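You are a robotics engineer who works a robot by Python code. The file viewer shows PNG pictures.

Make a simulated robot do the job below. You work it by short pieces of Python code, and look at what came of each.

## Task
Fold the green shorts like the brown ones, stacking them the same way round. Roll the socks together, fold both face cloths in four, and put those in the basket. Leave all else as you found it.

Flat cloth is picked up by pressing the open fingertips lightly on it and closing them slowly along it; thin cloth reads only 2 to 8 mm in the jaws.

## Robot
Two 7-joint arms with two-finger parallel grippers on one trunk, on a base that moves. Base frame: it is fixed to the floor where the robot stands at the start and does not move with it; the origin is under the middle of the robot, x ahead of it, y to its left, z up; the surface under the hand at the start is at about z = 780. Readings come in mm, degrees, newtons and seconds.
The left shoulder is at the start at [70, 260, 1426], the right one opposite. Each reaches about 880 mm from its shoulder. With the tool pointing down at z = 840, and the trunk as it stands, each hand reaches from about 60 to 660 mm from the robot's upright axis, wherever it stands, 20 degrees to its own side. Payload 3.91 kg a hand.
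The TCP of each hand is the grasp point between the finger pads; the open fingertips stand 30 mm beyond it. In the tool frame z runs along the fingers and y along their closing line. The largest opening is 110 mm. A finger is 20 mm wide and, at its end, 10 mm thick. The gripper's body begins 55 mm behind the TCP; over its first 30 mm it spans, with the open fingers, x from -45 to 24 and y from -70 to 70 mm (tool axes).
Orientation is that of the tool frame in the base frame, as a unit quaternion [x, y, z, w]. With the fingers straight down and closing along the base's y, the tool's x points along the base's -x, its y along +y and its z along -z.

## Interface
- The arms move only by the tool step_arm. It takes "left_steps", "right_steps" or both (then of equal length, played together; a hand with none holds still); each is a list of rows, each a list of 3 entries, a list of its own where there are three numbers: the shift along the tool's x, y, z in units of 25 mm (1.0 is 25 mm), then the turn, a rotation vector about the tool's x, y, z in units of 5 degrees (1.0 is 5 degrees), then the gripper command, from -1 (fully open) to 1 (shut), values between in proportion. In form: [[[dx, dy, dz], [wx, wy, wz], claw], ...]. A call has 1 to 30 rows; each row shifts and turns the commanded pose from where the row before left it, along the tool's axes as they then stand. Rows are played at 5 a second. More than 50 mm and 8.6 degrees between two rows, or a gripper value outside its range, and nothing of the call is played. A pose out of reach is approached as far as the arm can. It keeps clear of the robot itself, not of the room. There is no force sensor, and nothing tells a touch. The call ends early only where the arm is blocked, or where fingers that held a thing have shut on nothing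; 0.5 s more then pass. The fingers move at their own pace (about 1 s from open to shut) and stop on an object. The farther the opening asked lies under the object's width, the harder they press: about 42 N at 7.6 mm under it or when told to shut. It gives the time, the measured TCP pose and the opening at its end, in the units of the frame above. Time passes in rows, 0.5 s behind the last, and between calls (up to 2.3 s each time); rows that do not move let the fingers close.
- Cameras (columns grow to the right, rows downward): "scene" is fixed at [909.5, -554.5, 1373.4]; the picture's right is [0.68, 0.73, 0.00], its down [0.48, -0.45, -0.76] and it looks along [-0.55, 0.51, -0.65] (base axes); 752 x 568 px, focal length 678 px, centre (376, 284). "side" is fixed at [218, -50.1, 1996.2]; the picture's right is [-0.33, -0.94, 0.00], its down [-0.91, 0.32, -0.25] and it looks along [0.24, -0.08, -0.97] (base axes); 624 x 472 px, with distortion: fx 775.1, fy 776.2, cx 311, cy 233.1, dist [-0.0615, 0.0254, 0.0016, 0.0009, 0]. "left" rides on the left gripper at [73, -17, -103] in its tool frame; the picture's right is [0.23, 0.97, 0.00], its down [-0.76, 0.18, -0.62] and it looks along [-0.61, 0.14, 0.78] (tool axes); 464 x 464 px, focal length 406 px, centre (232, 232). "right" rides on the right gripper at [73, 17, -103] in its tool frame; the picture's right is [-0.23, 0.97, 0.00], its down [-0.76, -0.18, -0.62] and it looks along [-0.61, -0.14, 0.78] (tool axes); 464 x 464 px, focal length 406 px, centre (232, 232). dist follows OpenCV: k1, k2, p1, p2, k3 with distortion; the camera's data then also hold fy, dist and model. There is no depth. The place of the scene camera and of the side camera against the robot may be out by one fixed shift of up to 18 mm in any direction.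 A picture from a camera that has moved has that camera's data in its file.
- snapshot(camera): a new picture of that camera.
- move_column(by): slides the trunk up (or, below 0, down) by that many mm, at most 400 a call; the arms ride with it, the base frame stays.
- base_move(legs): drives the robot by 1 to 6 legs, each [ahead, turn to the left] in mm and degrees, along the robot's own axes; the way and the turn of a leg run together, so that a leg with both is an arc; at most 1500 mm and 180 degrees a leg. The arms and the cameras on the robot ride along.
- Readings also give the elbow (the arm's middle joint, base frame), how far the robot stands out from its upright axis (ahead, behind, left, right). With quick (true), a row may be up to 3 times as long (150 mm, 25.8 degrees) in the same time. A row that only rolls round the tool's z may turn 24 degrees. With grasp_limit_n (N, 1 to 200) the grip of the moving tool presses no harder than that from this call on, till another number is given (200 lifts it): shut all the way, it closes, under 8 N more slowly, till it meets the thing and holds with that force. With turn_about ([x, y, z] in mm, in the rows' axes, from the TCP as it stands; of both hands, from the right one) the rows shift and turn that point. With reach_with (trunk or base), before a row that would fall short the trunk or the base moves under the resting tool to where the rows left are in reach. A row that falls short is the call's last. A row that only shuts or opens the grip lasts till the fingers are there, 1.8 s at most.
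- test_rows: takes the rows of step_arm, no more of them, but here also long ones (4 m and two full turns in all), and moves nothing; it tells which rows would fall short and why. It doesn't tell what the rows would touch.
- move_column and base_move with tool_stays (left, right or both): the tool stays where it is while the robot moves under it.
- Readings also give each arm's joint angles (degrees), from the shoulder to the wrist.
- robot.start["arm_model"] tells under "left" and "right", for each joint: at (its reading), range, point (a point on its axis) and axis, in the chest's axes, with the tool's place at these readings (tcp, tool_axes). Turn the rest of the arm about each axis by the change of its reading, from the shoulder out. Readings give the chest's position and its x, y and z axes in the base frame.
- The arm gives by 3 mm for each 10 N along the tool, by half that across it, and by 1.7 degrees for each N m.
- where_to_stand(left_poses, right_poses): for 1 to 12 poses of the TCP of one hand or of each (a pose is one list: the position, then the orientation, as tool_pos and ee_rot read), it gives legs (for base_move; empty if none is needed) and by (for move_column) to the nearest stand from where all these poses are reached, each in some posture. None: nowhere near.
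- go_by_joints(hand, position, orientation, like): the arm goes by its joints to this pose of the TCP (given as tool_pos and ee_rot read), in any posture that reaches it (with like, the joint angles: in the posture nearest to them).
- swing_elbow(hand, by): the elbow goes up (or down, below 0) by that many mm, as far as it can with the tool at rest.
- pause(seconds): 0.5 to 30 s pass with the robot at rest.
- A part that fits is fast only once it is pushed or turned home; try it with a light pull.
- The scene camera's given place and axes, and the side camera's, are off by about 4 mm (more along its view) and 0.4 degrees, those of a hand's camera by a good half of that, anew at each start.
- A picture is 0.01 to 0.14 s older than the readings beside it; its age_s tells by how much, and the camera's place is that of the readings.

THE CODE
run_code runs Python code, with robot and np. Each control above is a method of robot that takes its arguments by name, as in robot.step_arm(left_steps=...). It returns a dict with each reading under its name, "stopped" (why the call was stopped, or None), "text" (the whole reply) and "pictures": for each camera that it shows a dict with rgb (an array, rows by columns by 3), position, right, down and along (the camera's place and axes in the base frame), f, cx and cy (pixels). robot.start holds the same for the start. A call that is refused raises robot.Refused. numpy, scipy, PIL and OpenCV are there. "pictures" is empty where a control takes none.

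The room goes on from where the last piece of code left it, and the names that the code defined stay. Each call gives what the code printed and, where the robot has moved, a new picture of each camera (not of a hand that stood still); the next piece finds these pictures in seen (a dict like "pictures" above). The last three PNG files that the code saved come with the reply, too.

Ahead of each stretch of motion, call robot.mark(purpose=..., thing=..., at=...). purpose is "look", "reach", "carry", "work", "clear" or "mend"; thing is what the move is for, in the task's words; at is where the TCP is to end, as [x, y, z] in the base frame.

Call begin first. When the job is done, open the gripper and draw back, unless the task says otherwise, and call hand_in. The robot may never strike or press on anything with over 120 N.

Request:
begin()

```text
The code runs in /workdir/runs/start0.
t: 0.0
left_tool_pos: [491.7, 179.5, 931.4]
left_ee_rot: [-0.001, 1.0, 0.0, -0.001]
left_finger_gap: 109.9
left_joint angles: [14.0, -2.5, -11.0, 91.6, 1.2, -106.0, 10.2]
left_elbow: [191.0, 238.0, 1067.0]
right_tool_pos: [554.9, -305.0, 1005.0]
right_ee_rot: [0.0, 1.0, 0.0, 0.0]
right_finger_gap: 109.9
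right_joint angles: [79.7, 34.4, -104.5, 80.3, -68.6, -5.0, 136.1]
right_elbow: [393.0, -449.0, 1359.0]
trunk travel left (down, up): [-936.0, 4.0]
robot x, y, heading: [1.0, 0.5, 0.0]
stands out: [620.0, 280.0, 320.0, 530.0]
chest position: [0.2, -0.1, 1425.6]
chest axes: [[1.0, 0.0, -0.0002], [0.0, 1.0, 0.0001], [0.0002, -0.0001, 1.0]]
at 0 s; pictures: scene, right, left, side
```

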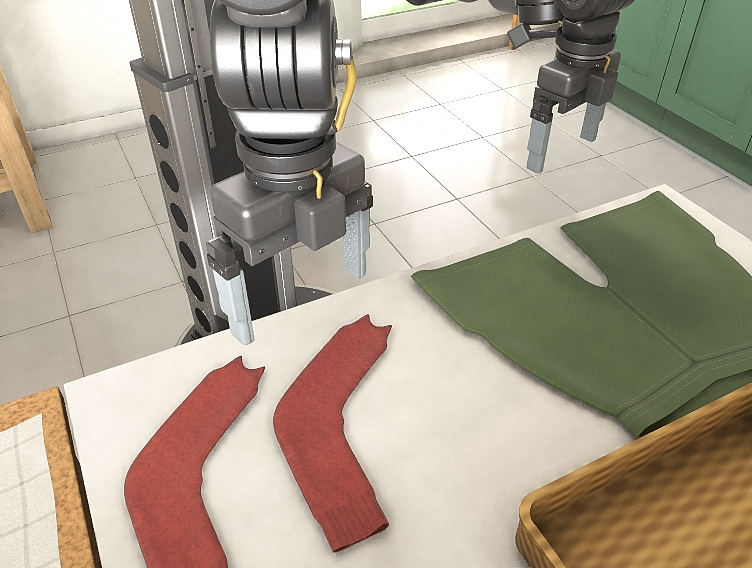

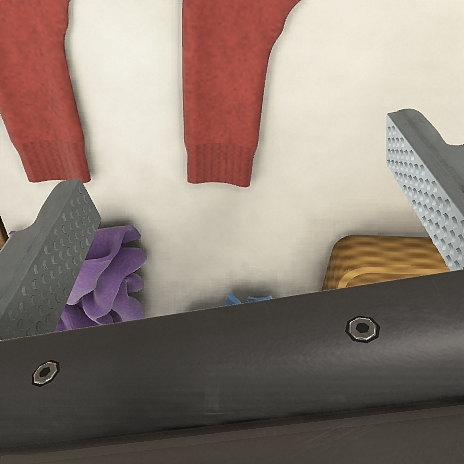

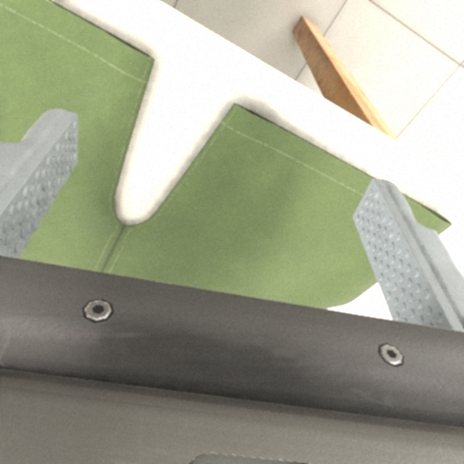

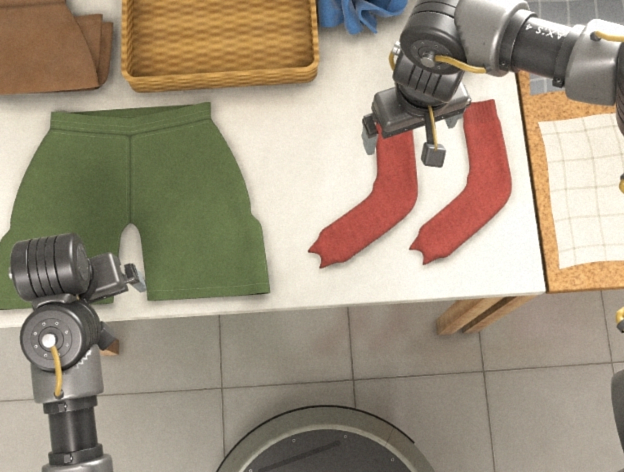

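```python
import numpy as np, cv2
from PIL import Image
s=robot.start
print(s.keys())
for k,v in s.items():
    if k not in('pictures',): print(k,v)
for c,p in s['pictures'].items():
    print(c,{k:v for k,v in p.items() if k!='rgb'})
def save(name,rgb,scale=2,crop=None):
    if crop is not None:
        x0,y0,x1,y1=crop; rgb=rgb[y0:y1,x0:x1]
    im=cv2.resize(np.ascontiguousarray(rgb),None,fx=scale,fy=scale,interpolation=cv2.INTER_CUBIC)
    Image.fromarray(im).save(name)
save('side.png',s['pictures']['side']['rgb'],2.5)
save('scene.png',s['pictures']['scene']['rgb'],2)
```

```text
dict_keys(['stopped', 'text', 't', 'left_tool_pos', 'left_ee_rot', 'left_finger_gap', 'left_joint angles', 'left_elbow', 'right_tool_pos', 'right_ee_rot', 'right_finger_gap', 'right_joint angles', 'right_elbow', 'trunk travel left (down, up)', 'robot x, y, heading', 'stands out', 'chest position', 'chest axes', 'pictures', 'arm_model'])
stopped None
text t: 0.0
left_tool_pos: [491.7, 179.5, 931.4]
left_ee_rot: [-0.001, 1.0, 0.0, -0.001]
left_finger_gap: 109.9
left_joint angles: [14.0, -2.5, -11.0, 91.6, 1.2, -106.0, 10.2]
left_elbow: [191.0, 238.0, 1067.0]
right_tool_pos: [554.9, -305.0, 1005.0]
right_ee_rot: [0.0, 1.0, 0.0, 0.0]
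right_finger_gap: 109.9
right_joint angles: [79.7, 34.4, -104.5, 80.3, -68.6, -5.0, 136.1]
right_elbow: [393.0, -449.0, 1359.0]
trunk travel left (down, up): [-936.0, 4.0]
robot x, y, heading: [1.0, 0.5, 0.0]
stands out: [620.0, 280.0, 320.0, 530.0]
chest position: [0.2, -0.1, 1425.6]
chest axes: [[1.0, 0.0, -0.0002], [0.0, 1.0, 0.0001], [0.0002, -0.0001, 1.0]]
t 0.0
left_tool_pos [491.7, 179.5, 931.4]
left_ee_rot [-0.001, 1.0, 0.0, -0.001]
left_finger_gap 109.9
left_joint angles [14.0, -2.5, -11.0, 91.6, 1.2, -106.0, 10.2]
left_elbow [191.0, 238.0, 1067.0]
right_tool_pos [554.9, -305.0, 1005.0]
right_ee_rot [0.0, 1.0, 0.0, 0.0]
right_finger_gap 109.9
right_joint angles [79.7, 34.4, -104.5, 80.3, -68.6, -5.0, 136.1]
right_elbow [393.0, -449.0, 1359.0]
trunk travel left (down, up) [-936.0, 4.0]
robot x, y, heading [1.0, 0.5, 0.0]
stands out [620.0, 280.0, 320.0, 530.0]
chest position [0.2, -0.1, 1425.6]
chest axes [[1.0, 0.0, -0.0002], [0.0, 1.0, 0.0001], [0.0002, -0.0001, 1.0]]
arm_model {'left': {'at': [14.04, -2.46, -10.98, 91.64, 1.22, -105.99, 10.19], 'range': [[-66.0, 170.0], [-23.0, 147.0], [-147.0, 147.0], [2.0, 144.0], [-84.0, 84.0], [-115.0, 115.0], [-172.0, 172.0]], 'point': [[69.8, 187.9, 0.1], [69.8, 260.3, 0.1], [97.3, 255.4, -110.0], [191.0, 238.1, -359.0], [418.2, 192.8, -325.3], [491.6, 179.8, -304.1], [491.6, 179.7, -359.1]], 'axis': [[0.0, -1.0, 0.0001], [0.9701, 0.0, 0.2428], [-0.2426, 0.043, 0.9692], [-0.195, -0.9808, -0.0053], [-0.2697, 0.0484, 0.9617], [-0.1749, -0.9846, 0.0005], [0.0016, 0.0002, 1.0]], 'slides': [False, False, False, False, False, False, False], 'tcp': [491.4, 179.7, -494.1], 'tool_axes': [[-1.0, -0.002, 0.0016], [-0.002, 1.0, -0.0002], [-0.0016, -0.0002, -1.0]]}, 'right': {'at': [79.73, 34.37, -104.46, 80.29, -68.6, -4.98, 136.08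], 'range': [[-66.0, 170.0], [-23.0, 147.0], [-147.0, 147.0], [2.0, 144.0], [-84.0, 84.0], [-115.0, 115.0], [-172.0, 172.0]], 'point': [[69.8, -187.7, 0.1], [69.8, -260.0, 0.1], [162.0, -324.1, -16.6], [392.4, -448.9, -66.1], [559.3, -309.6, -153.0], [554.5, -304.9, -230.3], [554.5, -304.9, -285.3]], 'axis': [[0.0, -1.0, 0.0001], [-0.1781, -0.0001, -0.984], [0.8122, -0.5646, -0.1469], [0.3111, 0.2062, 0.9277], [0.7173, -0.6913, -0.0869], [0.694, 0.72, 0.0006], [0.0004, 0.0005, -1.0]], 'slides': [False, False, False, False, False, False, False], 'tcp': [554.6, -304.8, -420.3], 'tool_axes': [[-1.0, 0.0005, -0.0004], [0.0005, 1.0, 0.0005], [0.0004, 0.0005, -1.0]]}}
scene {'position': array([ 909.5, -554.5, 1373.4]), 'right': array([0.6813, 0.732 , 0.    ]), 'down': array([ 0.4794, -0.4461, -0.7558]), 'along': array([-0.5533,  0.5149, -0.6548]), 'f': 677.5, 'cx': 376.0, 'cy': 284.0, 'age_s': 0.036}
right {'position': array([ 482.3, -287.8, 1108.2]), 'right': array([0.2284, 0.9735, 0.001 ]), 'down': array([ 0.7607, -0.1791,  0.6239]), 'along': array([ 0.6077, -0.1417, -0.7814]), 'f': 406.4, 'cx': 232.0, 'cy': 232.0, 'age_s': 0.015}
left {'position': array([ 419.4,  162.6, 1035. ]), 'right': array([-2.285e-01,  9.736e-01,  1.000e-04]), 'down': array([0.762 , 0.1787, 0.6225]), 'along': array([ 0.6059,  0.1423, -0.7827]), 'f': 406.4, 'cx': 232.0, 'cy': 232.0, 'age_s': 0.017}
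side {'position': array([ 218. ,  -50.1, 1996.2]), 'right': array([-0.3319, -0.9433,  0.    ]), 'down': array([-0.913 ,  0.3212, -0.2516]), 'along': array([ 0.2374, -0.0835, -0.9678]), 'f': 775.1, 'cx': 311.0, 'cy': 233.1, 'fy': 776.2, 'dist': array([-0.0615,  0.0254,  0.0016,  0.0009,  0.    ]), 'model': 'radial', 'age_s': 0.037}
at 0 s; pictures: side.png, scene.png
```

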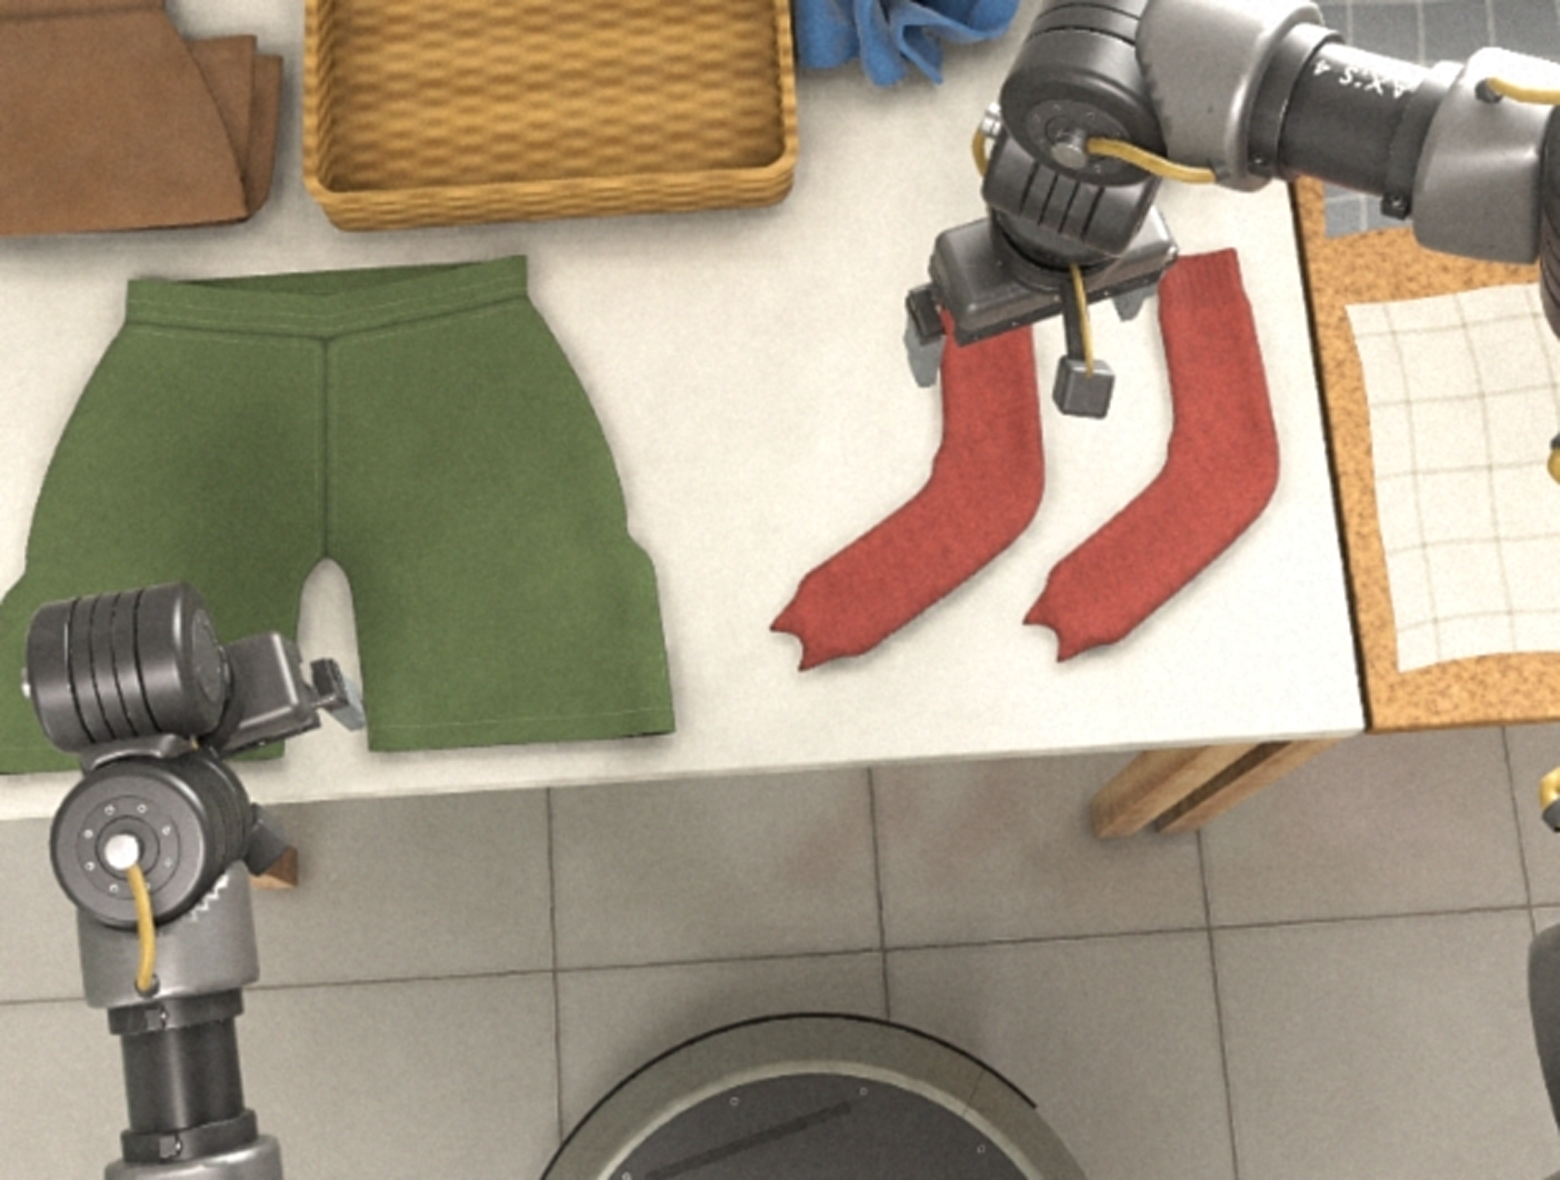

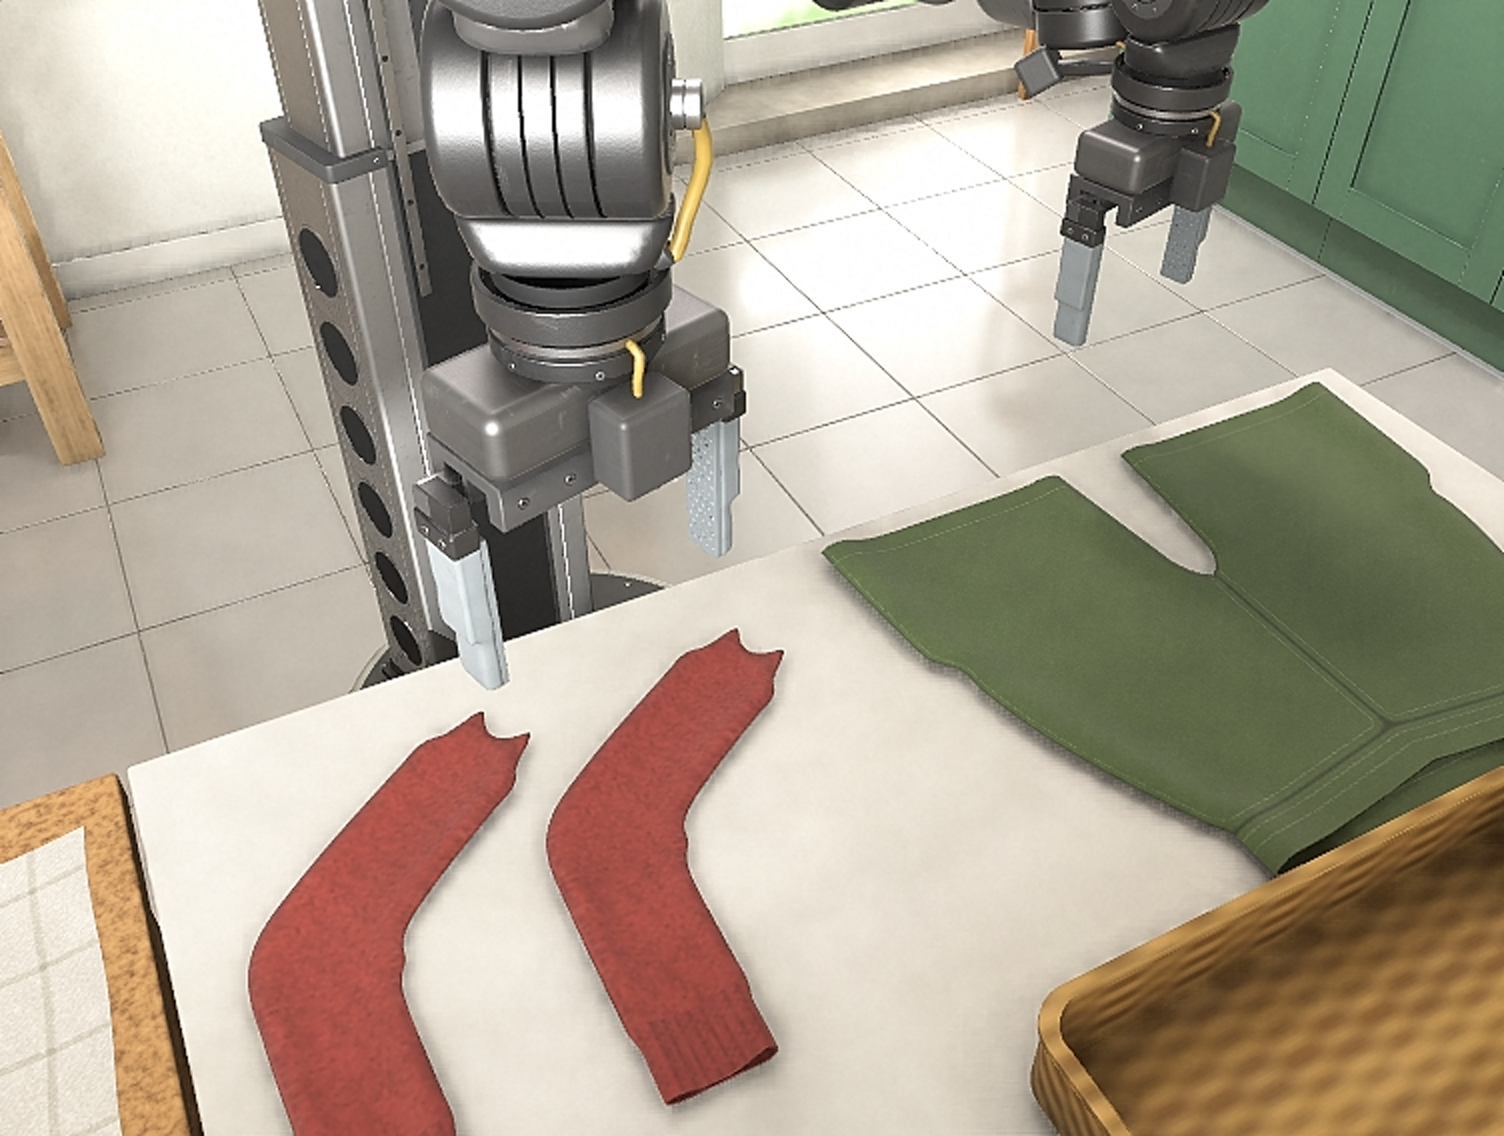

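```python
from scipy.spatial.transform import Rotation as Rot
def camR(p): return np.array([p['right'],p['down'],p['along']],float)
def proj(p,X):
    X=np.asarray(X,float); sh=X.shape[:-1]
    c=(X.reshape(-1,3)-p['position'])@camR(p).T
    z=np.where(c[:,2]>1,c[:,2],np.nan)
    x=c[:,0]/z; y=c[:,1]/z
    if 'dist' in p:
        k1,k2,p1,p2,k3=p['dist']; r2=x*x+y*y
        rad=1+k1*r2+k2*r2**2+k3*r2**3
        x,y=x*rad+2*p1*x*y+p2*(r2+2*x*x), y*rad+p1*(r2+2*y*y)+2*p2*x*y
    return np.stack([x*p['f']+p['cx'],y*p.get('fy',p['f'])+p['cy']],-1).reshape(sh+(2,))
def ray(p,uv):
    u,v=uv
    if 'dist' in p:
        K=np.array([[p['f'],0,p['cx']],[0,p['fy'],p['cy']],[0,0,1]])
        x,y=cv2.undistortPoints(np.array([[[u,v]]],float),K,np.array(p['dist'])).ravel()
    else: x=(u-p['cx'])/p['f']; y=(v-p['cy'])/p['f']
    d=np.array([x,y,1])@camR(p); return d/np.linalg.norm(d)
def back(p,uv,z=780):
    d=ray(p,uv); o=np.array(p['position'],float); return o+d*(z-o[2])/d[2]
def tri(obs):
    A=np.zeros((3,3));b=np.zeros(3)
    for p,uv in obs:
        d=ray(p,uv);M=np.eye(3)-np.outer(d,d);A+=M;b+=M@p['position']
    X=np.linalg.solve(A,b)
    return X,[np.round(proj(p,X)-uv,1) for p,uv in obs]
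P0=s['pictures']
pairs={'tablecorner':((1364/2.5,731/2.5),(129/2,769/2)),
'sock1tipa':((770/2.5,629/2.5),(783/2,651/2)),'sock1tipb':((803/2.5,670/2.5),(737/2,629/2)),
'sock2tipa':((1023/2.5,622/2.5),(529/2,734/2)),'sock2tipb':((1059/2.5,661/2.5),(482/2,712/2)),
'hemR':((675/2.5,732/2.5),(822/2,550/2)),'heminR':((370/2.5,751/2.5),(1056/2,476/2)),'crotch':((327/2.5,558/2.5),(1213/2,573/2)),'waistc':((327/2.5,341/2.5),(1387/2,724/2))}
for k,(a,b) in pairs.items():
    a=np.array(a)-0.3;b=np.array(b)-0.25
    X,e=tri([(P0['side'],a),(P0['scene'],b)])
    print(k,X.round(1),e,back(P0['side'],a).round(0),back(P0['scene'],b).round(0))
print('left cam',[back(P0['left'],uv).round(0) for uv in [(153,58),(235,104),(450,223),(128,226)]])
print('right cam',[back(P0['right'],uv).round(0) for uv in [(187,182),(250,186),(29,181),(90,181)]])
print(back(P0['scene'],(669/2,1104/2)),back(P0['scene'],(777/2,1049/2)),back(P0['side'],(1237/2.5,249/2.5)))
print(back(P0['side'],(0,819/2.5)),back(P0['side'],(1364/2.5,731/2.5)),back(P0['scene'],(1331/2,368/2)))
```

```text
tablecorner [ 300.8 -470.8  788.5] [array([-1.4, -0.1]), array([-2.1,  0. ])] [ 301. -476.  780.] [ 293. -468.  780.]
sock1tipa [ 487.5 -138.   793.1] [array([-0.8, -0.3]), array([-1.1,  0.1])] [ 490. -140.  780.] [ 479. -128.  780.]
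sock1tipb [ 455.4 -148.   795.7] [array([-1.3, -0.5]), array([-1.8,  0.1])] [ 457. -151.  780.] [ 444. -135.  780.]
sock2tipa [ 437.8 -291.9  793.8] [array([-0.7, -0.2]), array([-1.,  0.])] [ 440. -296.  780.] [ 427. -285.  780.]
sock2tipb [ 406.5 -303.2  795.8] [array([-1.1, -0.3]), array([-1.6,  0.1])] [ 408. -308.  780.] [ 394. -295.  780.]
hemR [443.  -59.7 801.4] [array([-0.7, -0.3]), array([-0.9,  0.1])] [446. -61. 780.] [426. -40. 780.]
heminR [495.  124.  796.5] [array([ 0.1, -0. ]), array([ 0.1, -0. ])] [499. 127. 780.] [483. 143. 780.]
crotch [626.7 116.1 794.1] [array([-0.6, -0.5]), array([-1. ,  0.1])] [631. 117. 780.] [620. 134. 780.]
waistc [769.6  74.4 795.1] [array([-0.1, -0.1]), array([-0.1,  0. ])] [776.  76. 780.] [766.  91. 780.]
left cam [array([498., 133., 780.]), array([514., 187., 780.]), array([569., 374., 780.]), array([630., 127., 780.])]
right cam [array([ 669., -375.,  780.]), array([ 687., -318.,  780.]), array([ 634., -519.,  780.]), array([ 647., -463.,  780.])]
[ 657.27891518 -371.83557925  780.        ] [ 671.29549672 -316.61914517  780.        ] [ 634.19724192 -528.91119068  780.        ]
[534.59247332 362.26409816 780.        ] [ 299.94738762 -476.10721399  780.        ] [545.82385277 421.53245306 780.        ]
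at 0 s; pictures: none, as the robot has not moved
```

```python
def Rq(q): return Rot.from_quat(q).as_matrix()
def finger_pts(pos,q,gap):
    R=Rq(q);out=[]
    for sg in(-1,1):
        out.append([np.array(pos)+R@np.array([x,sg*y,30]) for x,y in[(-10,gap/2),(10,gap/2),(10,gap/2+10),(-10,gap/2+10)]])
    return np.array(out)
def overlay(p,polys,crop,scale,name,pts=()):
    x0,y0,x1,y1=crop
    im=cv2.resize(np.ascontiguousarray(p['rgb'][y0:y1,x0:x1]),None,fx=scale,fy=scale,interpolation=cv2.INTER_CUBIC)
    for po in polys:
        uv=(proj(p,po)-[x0,y0]+0.5)*scale-0.5
        cv2.polylines(im,[np.round(uv).astype(np.int32)],True,(255,0,255),1)
    for X in pts:
        uv=(proj(p,X)-[x0,y0]+0.5)*scale-0.5
        cv2.circle(im,tuple(np.round(uv).astype(int)),3,(0,255,255),1)
    if name: Image.fromarray(im).save(name)
    return im
fr=finger_pts(s['right_tool_pos'],s['right_ee_rot'],110);fl=finger_pts(s['left_tool_pos'],s['left_ee_rot'],110)
a=overlay(P0['scene'],list(fr)+list(fl),(210,230,400,370),5,None)
b=overlay(P0['scene'],list(fr)+list(fl),(500,70,690,210),5,None)
Image.fromarray(np.vstack([a,b])).save('a.png')
a=overlay(P0['side'],list(fr)+list(fl),(340,80,490,180),6,None)
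b=overlay(P0['side'],list(fr)+list(fl),(20,230,170,330),6,None)
Image.fromarray(np.vstack([a,b])).save('b.png')
a=overlay(P0['left'],list(fl),(0,0,464,464),2,None);b=overlay(P0['right'],list(fr),(0,0,464,464),2,None)
Image.fromarray(np.hstack([a,b])).save('c.png')
```

```text
at 0 s; pictures: a.png, b.png, c.png
```

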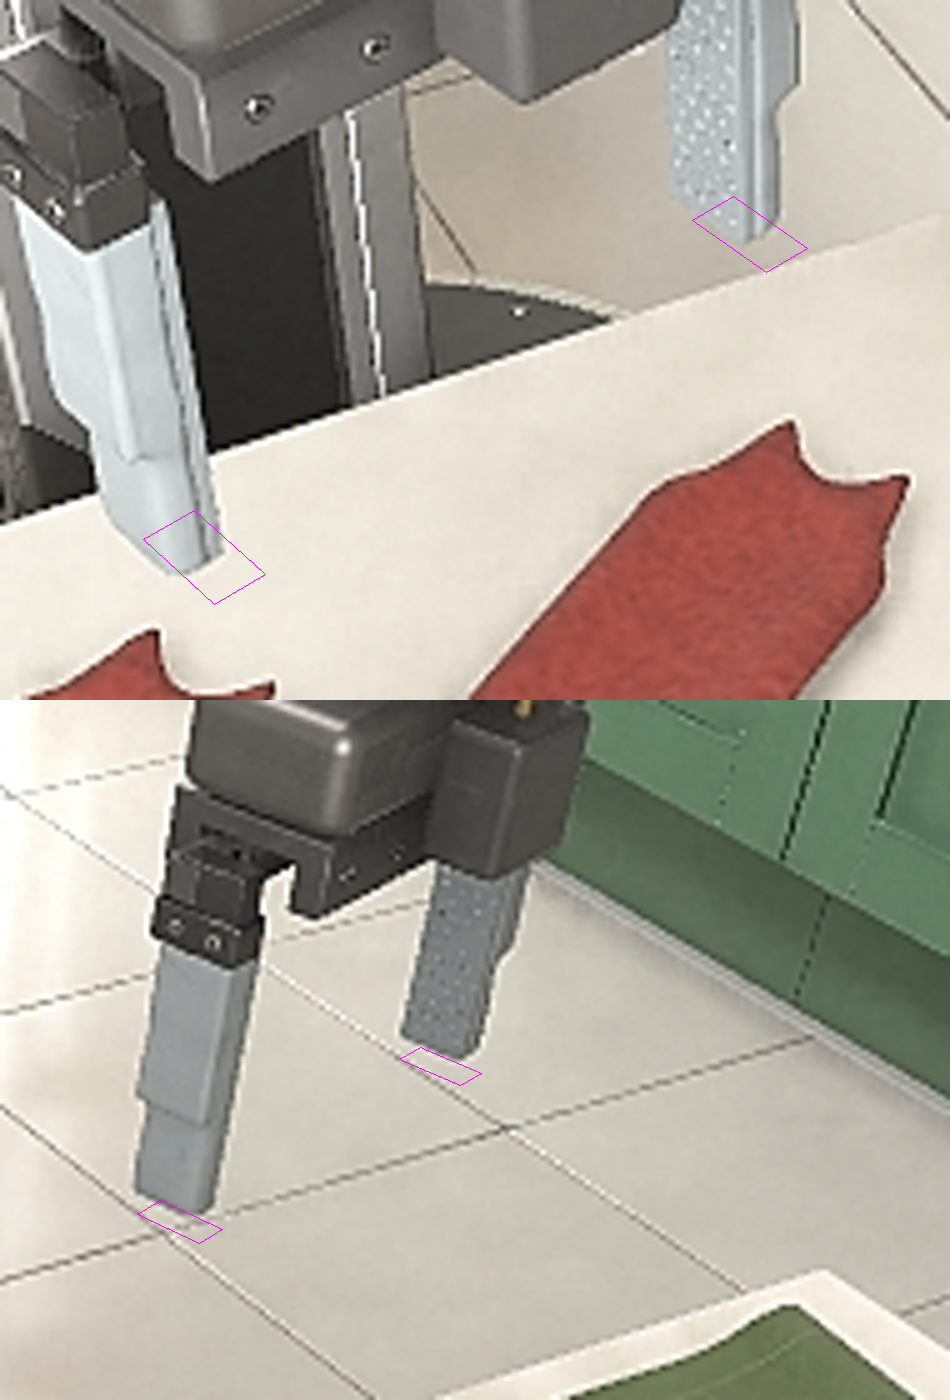

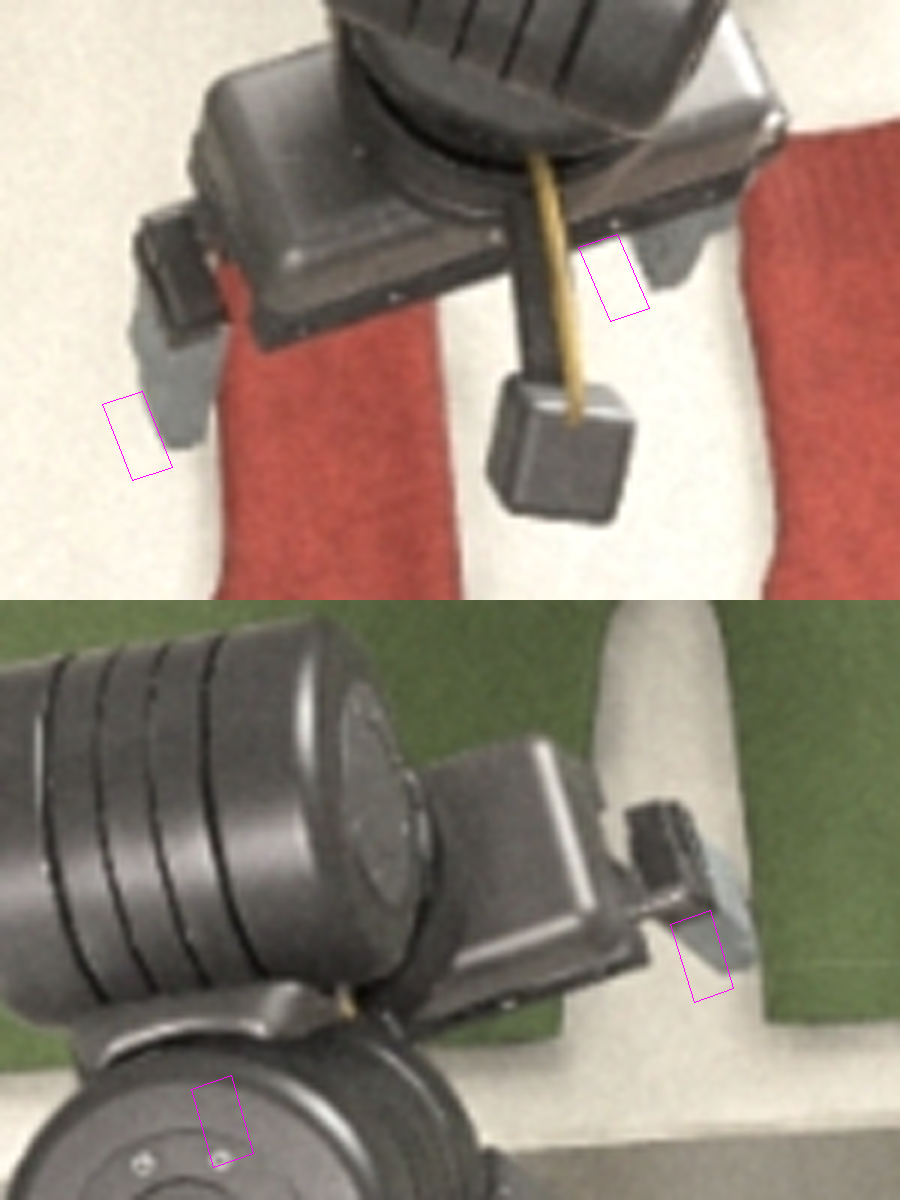

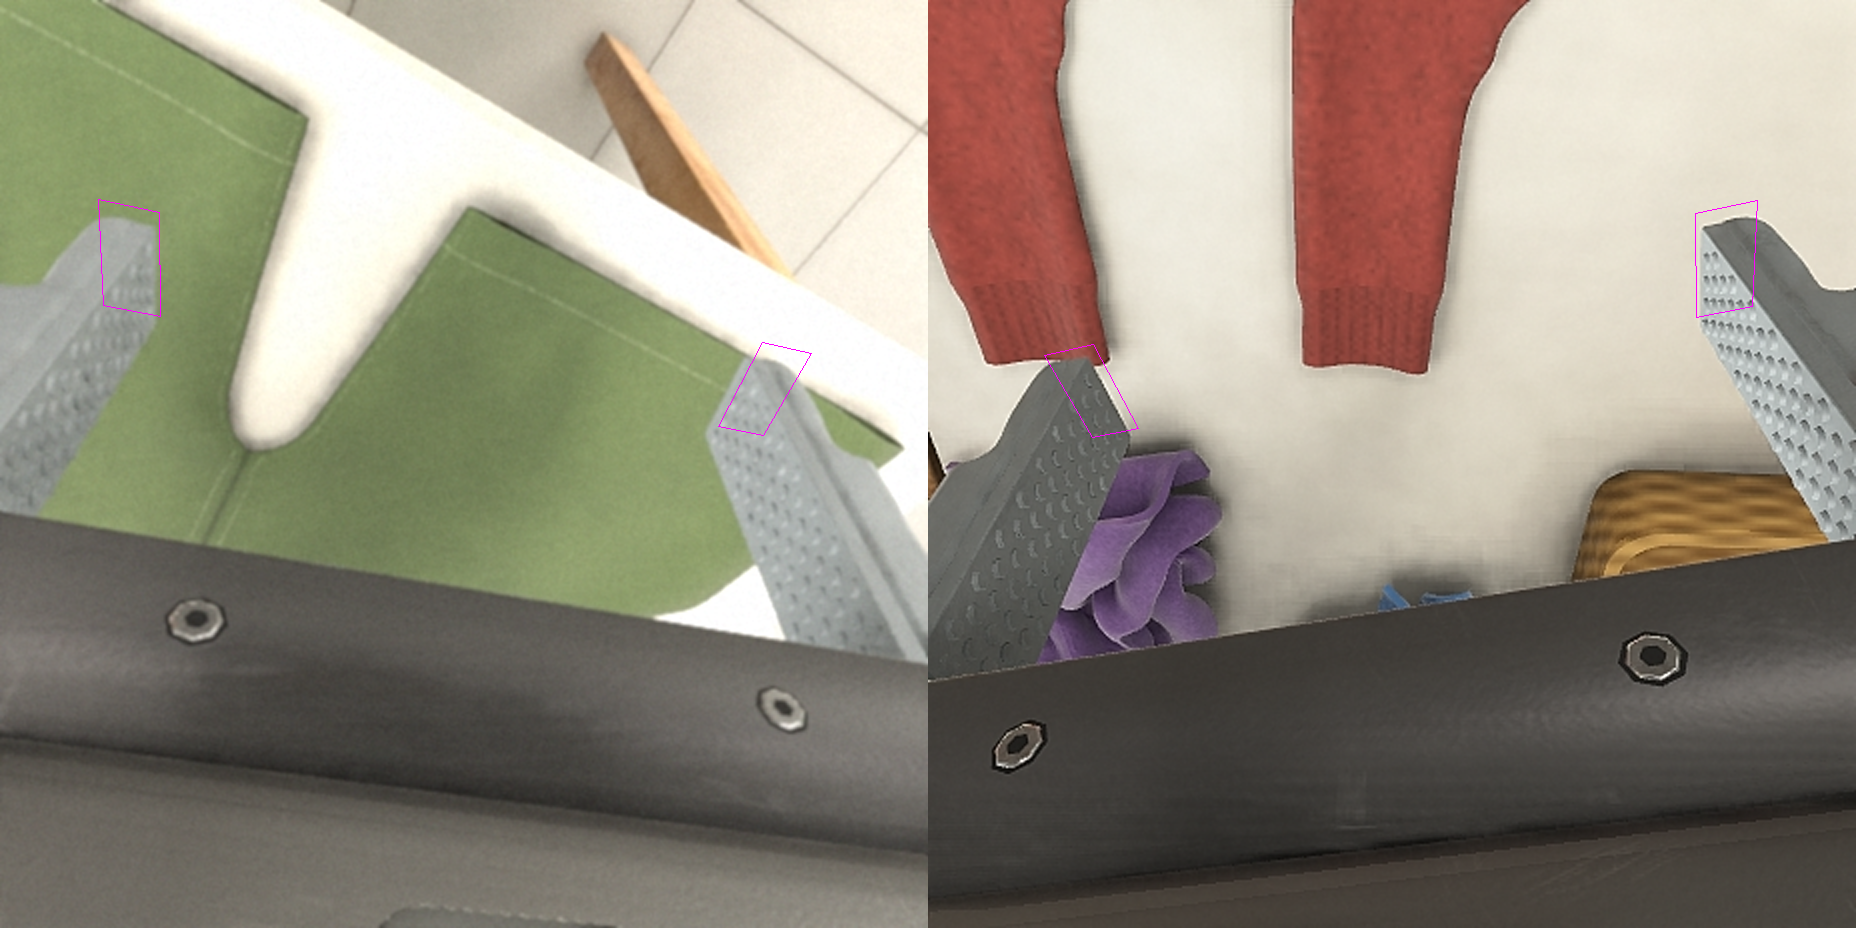

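```python
from scipy.optimize import least_squares
def corr(p,t,r):
    q=dict(p); R=Rot.from_rotvec(np.radians(r)).as_matrix()
    q['position']=np.array(p['position'])+t
    for k in('right','down','along'): q[k]=R@np.array(p[k])
    return q
known=[('scene',fr[0].mean(0),(-7.8,-4.6)),('scene',fr[1].mean(0),(-4.4,-5.2)),('scene',fl[0].mean(0),(-1.3,-4.5)),('scene',fl[1].mean(0),(0,-4.3)),
('side',fr[1].mean(0),(6,-4.5)),('side',fr[0].mean(0),(7,-4.5)),('side',fl[0].mean(0),(4.3,-4.1))]
known=[(c,X,proj(P0[c],X)+d) for c,X,d in known]
tie={k:[('side',np.array(a)-0.3),('scene',np.array(b)-0.25)] for k,(a,b) in pairs.items()}
tie['heminR'].append(('left',np.array((308/2-.25,118/2-.25))))
tie['crotch'].append(('left',np.array((250/2-.25,450/2-.25))))
tie['heminL']=[('scene',np.array((1121/2,456/2))),('left',np.array((471/2,207/2)))]
tie['hemL']=[('scene',np.array((1316/2,381/2))),('left',np.array((902/2,445/2)))]
tie['cuff1a']=[('scene',np.array((669/2,1104/2))),('right',np.array(((1304-928)/2,364/2)))]
tie['cuff1b']=[('scene',np.array((777/2,1049/2))),('right',np.array(((1427-928)/2,373/2)))]
tie['cuff2a']=[('side',np.array((1237/2.5,249/2.5))),('right',np.array(((987-928)/2,362/2)))]
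names=list(tie)
X0=np.array([tri([(P0[c],uv) for c,uv in tie[k]])[0] for k in names])
cams=['scene','side','left','right']
def unpack(x):
    sh=x[:3];C={}
    for i,c in enumerate(cams):
        C[c]=corr(P0[c],x[3+6*i:6+6*i]+(sh if i<2 else 0),x[6+6*i:9+6*i])
    return C,x[27:].reshape(-1,3)
def res(x):
    C,X=unpack(x);r=[x[:3]/10]
    for i in range(4):
        k=1 if i<2 else .55
        r+=[x[3+6*i:6+6*i]/(3*k),x[6+6*i:9+6*i]/(.3*k)]
    for c,Xk,uv in known: r.append((proj(C[c],Xk)-uv)/.7)
    for k,Xk in zip(names,X):
        for c,uv in tie[k]: r.append((proj(C[c],Xk)-uv)/.8)
    return np.concatenate(r)
sol=least_squares(res,np.r_[np.zeros(27),X0.ravel()])
x=sol.x;print(x[:3].round(1),x[3:27].reshape(4,6).round(2),sol.cost)
C,X=unpack(x)
for k,Xk in zip(names,X):print(k,Xk.round(1))
CAL={c:(x[3+6*i:6+6*i]+x[:3],x[6+6*i:9+6*i]) for i,c in enumerate(cams[:2])}
def fix(c,p): return corr(p,*CAL[c]) if c in CAL else p
a=back(C['side'],(0,819/2.5));b=back(C['side'],(1364/2.5,731/2.5));c_=back(C['scene'],(1331/2,368/2));d_=back(C['scene'],(129/2,769/2))
print(a,b,c_,d_,np.degrees(np.arctan2(*(a-b)[:2])),np.degrees(np.arctan2(*(c_-d_)[:2])))
```

```text
[ 0.4  6.  -8.7] [[ 0.41  0.43  0.34 -0.06 -0.02  0.11]
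 [-0.37  0.11 -1.13  0.1   0.02  0.15]
 [-2.14 -0.44  0.89  0.02  0.05  0.  ]
 [-0.57 -0.18 -0.47 -0.    0.05 -0.03]] 8.12711935543773
tablecorner [ 300.7 -464.1  777.5]
sock1tipa [ 486.6 -130.2  781.6]
sock1tipb [ 454.7 -140.1  784.3]
sock2tipa [ 437.2 -284.7  782.4]
sock2tipb [ 406.  -296.   784.6]
hemR [441.9 -51.8 790.1]
heminR [494.5 133.1 785.2]
crotch [625.5 124.8 782.4]
waistc [769.   83.7 783. ]
heminL [510.3 186.4 784.1]
hemL [559.7 365.5 791.6]
cuff1a [ 664.4 -371.7  787.1]
cuff1b [ 679.6 -318.3  790.2]
cuff2a [ 628.4 -511.4  789.8]
[530.66507068 368.15490068 780.        ] [ 299.84299804 -463.95781022  780.        ] [550.78189281 411.17638498 780.        ] [ 303.90781111 -464.27383015  780.        ] 15.503631282866118 15.74827736239593
at 0 s; pictures: none, as the robot has not moved
```

```python
AT=np.radians(-15.6)
U=np.array([np.cos(AT),np.sin(AT),0]);V=np.array([-np.sin(AT),np.cos(AT),0]);Z=np.array([0,0,1.])
def T(u,v,z): return u*U+v*V+z*Z
def toT(X): X=np.asarray(X,float); return np.stack([X@U,X@V,X[...,2]],-1)
def ortho(p,ur,vr,z=782,sc=1.5,grid=50,name=None,pts=()):
    us=np.arange(ur[1],ur[0],-1/sc);vs=np.arange(vr[1],vr[0],-1/sc)
    X=us[:,None,None]*U+vs[None,:,None]*V+z*Z
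    uv=np.nan_to_num(proj(p,X),nan=-99).astype(np.float32)
    im=cv2.remap(p['rgb'],uv[...,0],uv[...,1],cv2.INTER_CUBIC)
    if grid:
        ov=im.copy()
        for u in np.arange(np.ceil(ur[0]/grid)*grid,ur[1],grid):
            y=int(round((ur[1]-u)*sc));cv2.line(ov,(0,y),(im.shape[1],y),(0,200,255),1)
        for v in np.arange(np.ceil(vr[0]/grid)*grid,vr[1],grid):
            x=int(round((vr[1]-v)*sc));cv2.line(ov,(x,0),(x,im.shape[0]),(0,200,255),1)
        im=cv2.addWeighted(im,.65,ov,.35,0)
        for u in np.arange(np.ceil(ur[0]/grid)*grid,ur[1],grid):
            y=int(round((ur[1]-u)*sc));cv2.putText(im,str(int(u)),(2,y-2),0,.42,(255,0,255),1)
        for v in np.arange(np.ceil(vr[0]/grid)*grid,vr[1],grid):
            x=int(round((vr[1]-v)*sc));cv2.putText(im,str(int(v)),(x+2,12),0,.42,(255,0,255),1)
    for u,v in pts: cv2.circle(im,(int(round((vr[1]-v)*sc)),int(round((ur[1]-u)*sc))),4,(255,255,0),1)
    if name: Image.fromarray(im).save(name)
    return im
ortho(C['side'],(380,1000),(-560,600),name='a.png');
ortho(C['scene'],(380,1000),(-560,600),name='b.png');
save('c.png',P0['side']['rgb'],6,(0,0,160,130))
```

```text
at 0 s; pictures: a.png, b.png, c.png
```

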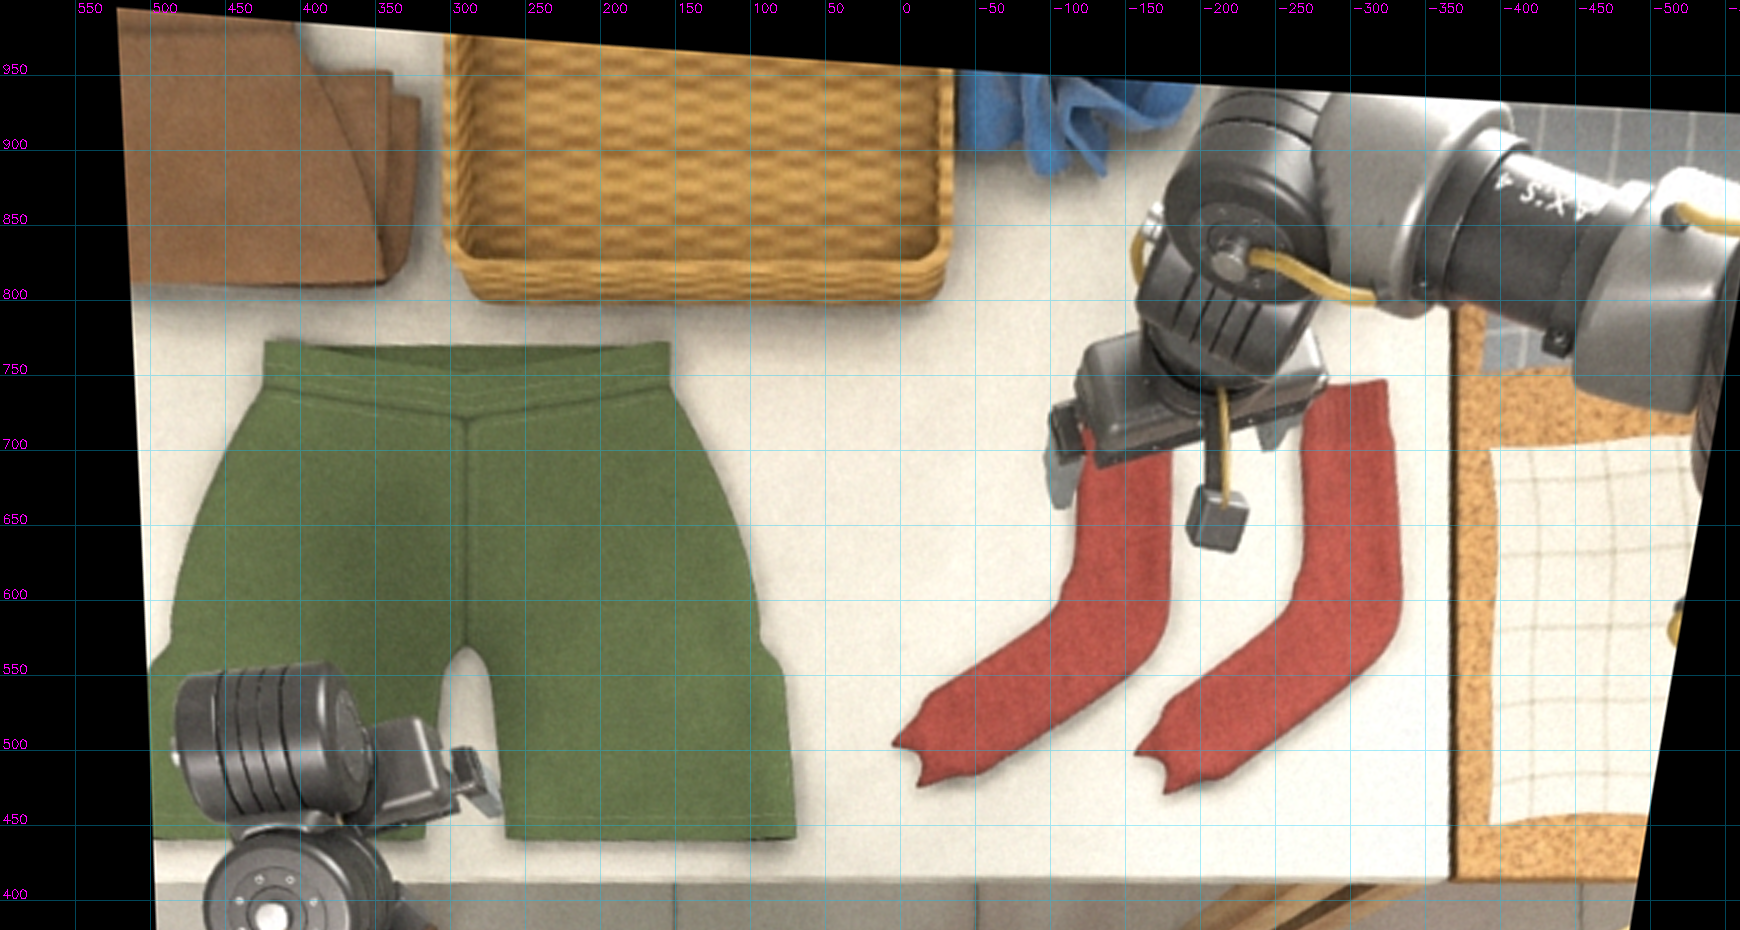

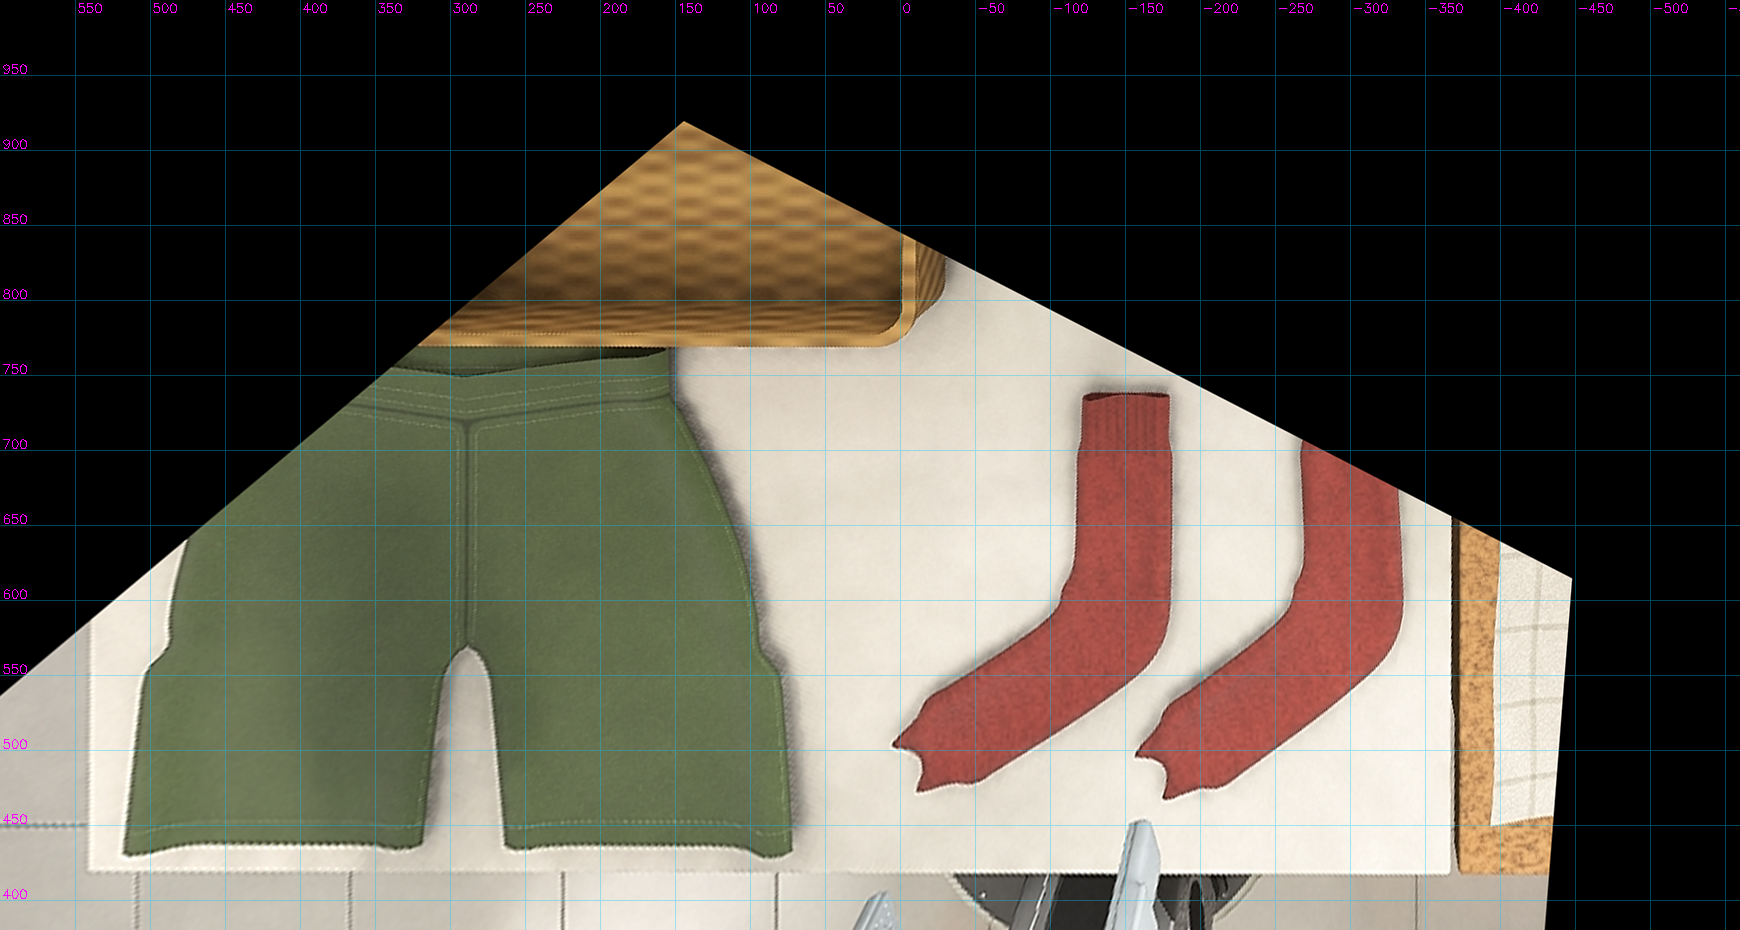

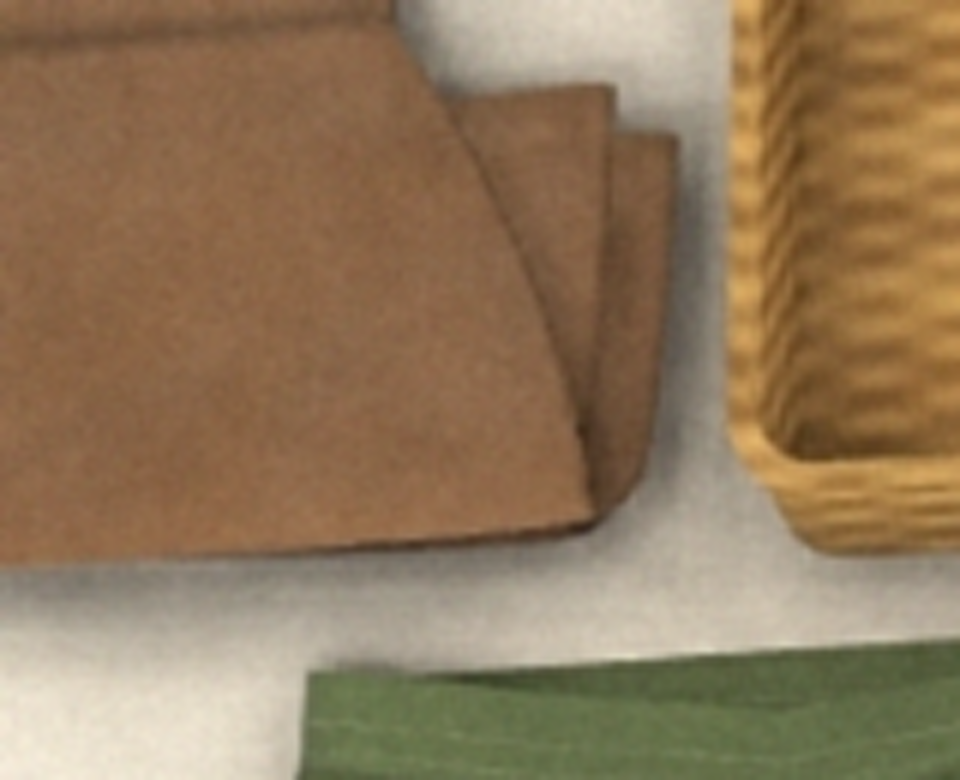

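```python
import time, os
print(os.cpu_count())
AM=s['arm_model']
def fk(hand,q):
    m=AM[hand];R=np.eye(3);t=np.zeros(3);pts=[];axs=[]
    for i in range(7):
        p=np.array(m['point'][i]);a=np.array(m['axis'][i]);a=a/np.linalg.norm(a)
        pts.append(R@p+t);axs.append(R@a)
        th=np.radians(q[i]-m['at'][i]);K=np.array([[0,-a[2],a[1]],[a[2],0,-a[0]],[-a[1],a[0],0]])
        Ri=np.eye(3)+np.sin(th)*K+(1-np.cos(th))*K@K
        t=t+R@(p-Ri@p);R=R@Ri
    return R@np.array(m['tcp'])+t,R@np.array(m['tool_axes']).T,np.array(pts),np.array(axs)
def ik(hand,p,R,q0,it=100,mid=0.02):
    rg=np.array(AM[hand]['range']);q=np.array(q0,float);c=rg.mean(1);w=(rg[:,1]-rg[:,0])/2
    for k in range(it):
        P,Rr,pts,axs=fk(hand,q)
        e=np.r_[(p-P)/300,Rot.from_matrix(R@Rr.T).as_rotvec()]
        J=np.vstack([np.cross(axs,P-pts).T/300,axs.T])
        Ji=J.T@np.linalg.inv(J@J.T+1e-3*np.eye(6))
        g=-((q-c)/w)**5*mid*10
        dq=Ji@e+(np.eye(7)-Ji@J)@g*(k<it-10)
        dq=dq*min(1,0.3/max(1e-9,np.abs(dq).max()))
        q=np.clip(q+np.degrees(dq),rg[:,0]+2,rg[:,1]-2)
    P,Rr,pts,axs=fk(hand,q)
    return q,np.linalg.norm(p-P),np.degrees(np.linalg.norm(Rot.from_matrix(R@Rr.T).as_rotvec())),pts
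for h in('left','right'):
    print(h,fk(h,np.zeros(7))[0].round(),fk(h,np.zeros(7))[1].round(2),fk(h,np.zeros(7))[2].round(),fk(h,np.zeros(7))[3].round(2))
# table legs and column
for nm,uv in [('legR1',(1110/2.5,830/2.5)),('legR2',(1175/2.5,830/2.5)),('legL',(280/2.5,880/2.5))]:
    print(nm,toT(back(C['side'],uv,0)).round())
print('legL from left cam',toT(back(C['left'],(300,25),0)).round())
print('cabinet foot',[toT(back(C['scene'],uv,0)).round() for uv in[(612,105),(750,187)]])
print('wood table leg',toT(back(C['scene'],(40,230),0)).round(),'wall',[toT(back(C['scene'],uv,0)).round() for uv in[(40,150),(360,80),(500,50)]])
for z in(200,250,300): print('base top',back(C['side'],(810/2.5,1013/2.5),z).round(),back(C['side'],(810/2.5,1065/2.5),z).round(),back(C['scene'],(215,333),z).round(),back(C['scene'],(290,310),z).round())
print('basket',tri([(C['side'],(785/2.5,172/2.5)),(C['scene'],(1052/2,1002/2))]))
```

```text
2
left [  70.  260. -878.] [[-1.  0.  0.]
 [ 0.  1. -0.]
 [-0. -0. -1.]] [[  70.  188.    0.]
 [  70.  260.    0.]
 [  70.  260. -113.]
 [ 101.  260. -378.]
 [  70.  260. -610.]
 [  70.  260. -688.]
 [  70.  260. -743.]] [[ 0. -1.  0.]
 [ 1. -0.  0.]
 [-0.  0.  1.]
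 [-0. -1.  0.]
 [ 1. -0.  0.]
 [-0. -1.  0.]
 [-0.  0.  1.]]
right [  70. -260. -878.] [[-1.  0.  0.]
 [ 0.  1. -0.]
 [-0. -0. -1.]] [[  70. -188.    0.]
 [  70. -260.    0.]
 [  70. -260. -113.]
 [ 101. -260. -378.]
 [  70. -260. -610.]
 [  70. -260. -688.]
 [  70. -260. -743.]] [[ 0. -1.  0.]
 [-1. -0. -0.]
 [ 0. -0. -1.]
 [-0. -1.  0.]
 [-1.  0. -0.]
 [-0. -1.  0.]
 [ 0. -0. -1.]]
legR1 [ 452. -337.    0.]
legR2 [ 448. -404.    0.]
legL [455. 515.   0.]
legL from left cam [466. 508.   0.]
cabinet foot [array([-969., 1914.,    0.]), array([-228., 1908.,    0.])]
wood table leg [-1144.  -448.     0.] wall [array([-1711.,  -381.,     0.]), array([-1711.,  1039.,     0.]), array([-1705.,  1832.,     0.])]
base top [268. -90. 200.] [225. -74. 200.] [-207.  -45.  200.] [-148.  138.  200.]
base top [267. -88. 250.] [225. -73. 250.] [-159.  -66.  250.] [-103.  108.  250.]
base top [265. -87. 300.] [225. -73. 300.] [-111.  -88.  300.] [-57.  79. 300.]
basket (array([ 761.36430734, -234.84300815,  834.42194736]), [array([-1.2, -0.7]), array([-2.5,  0.2])])
at 0 s; pictures: none, as the robot has not moved
```

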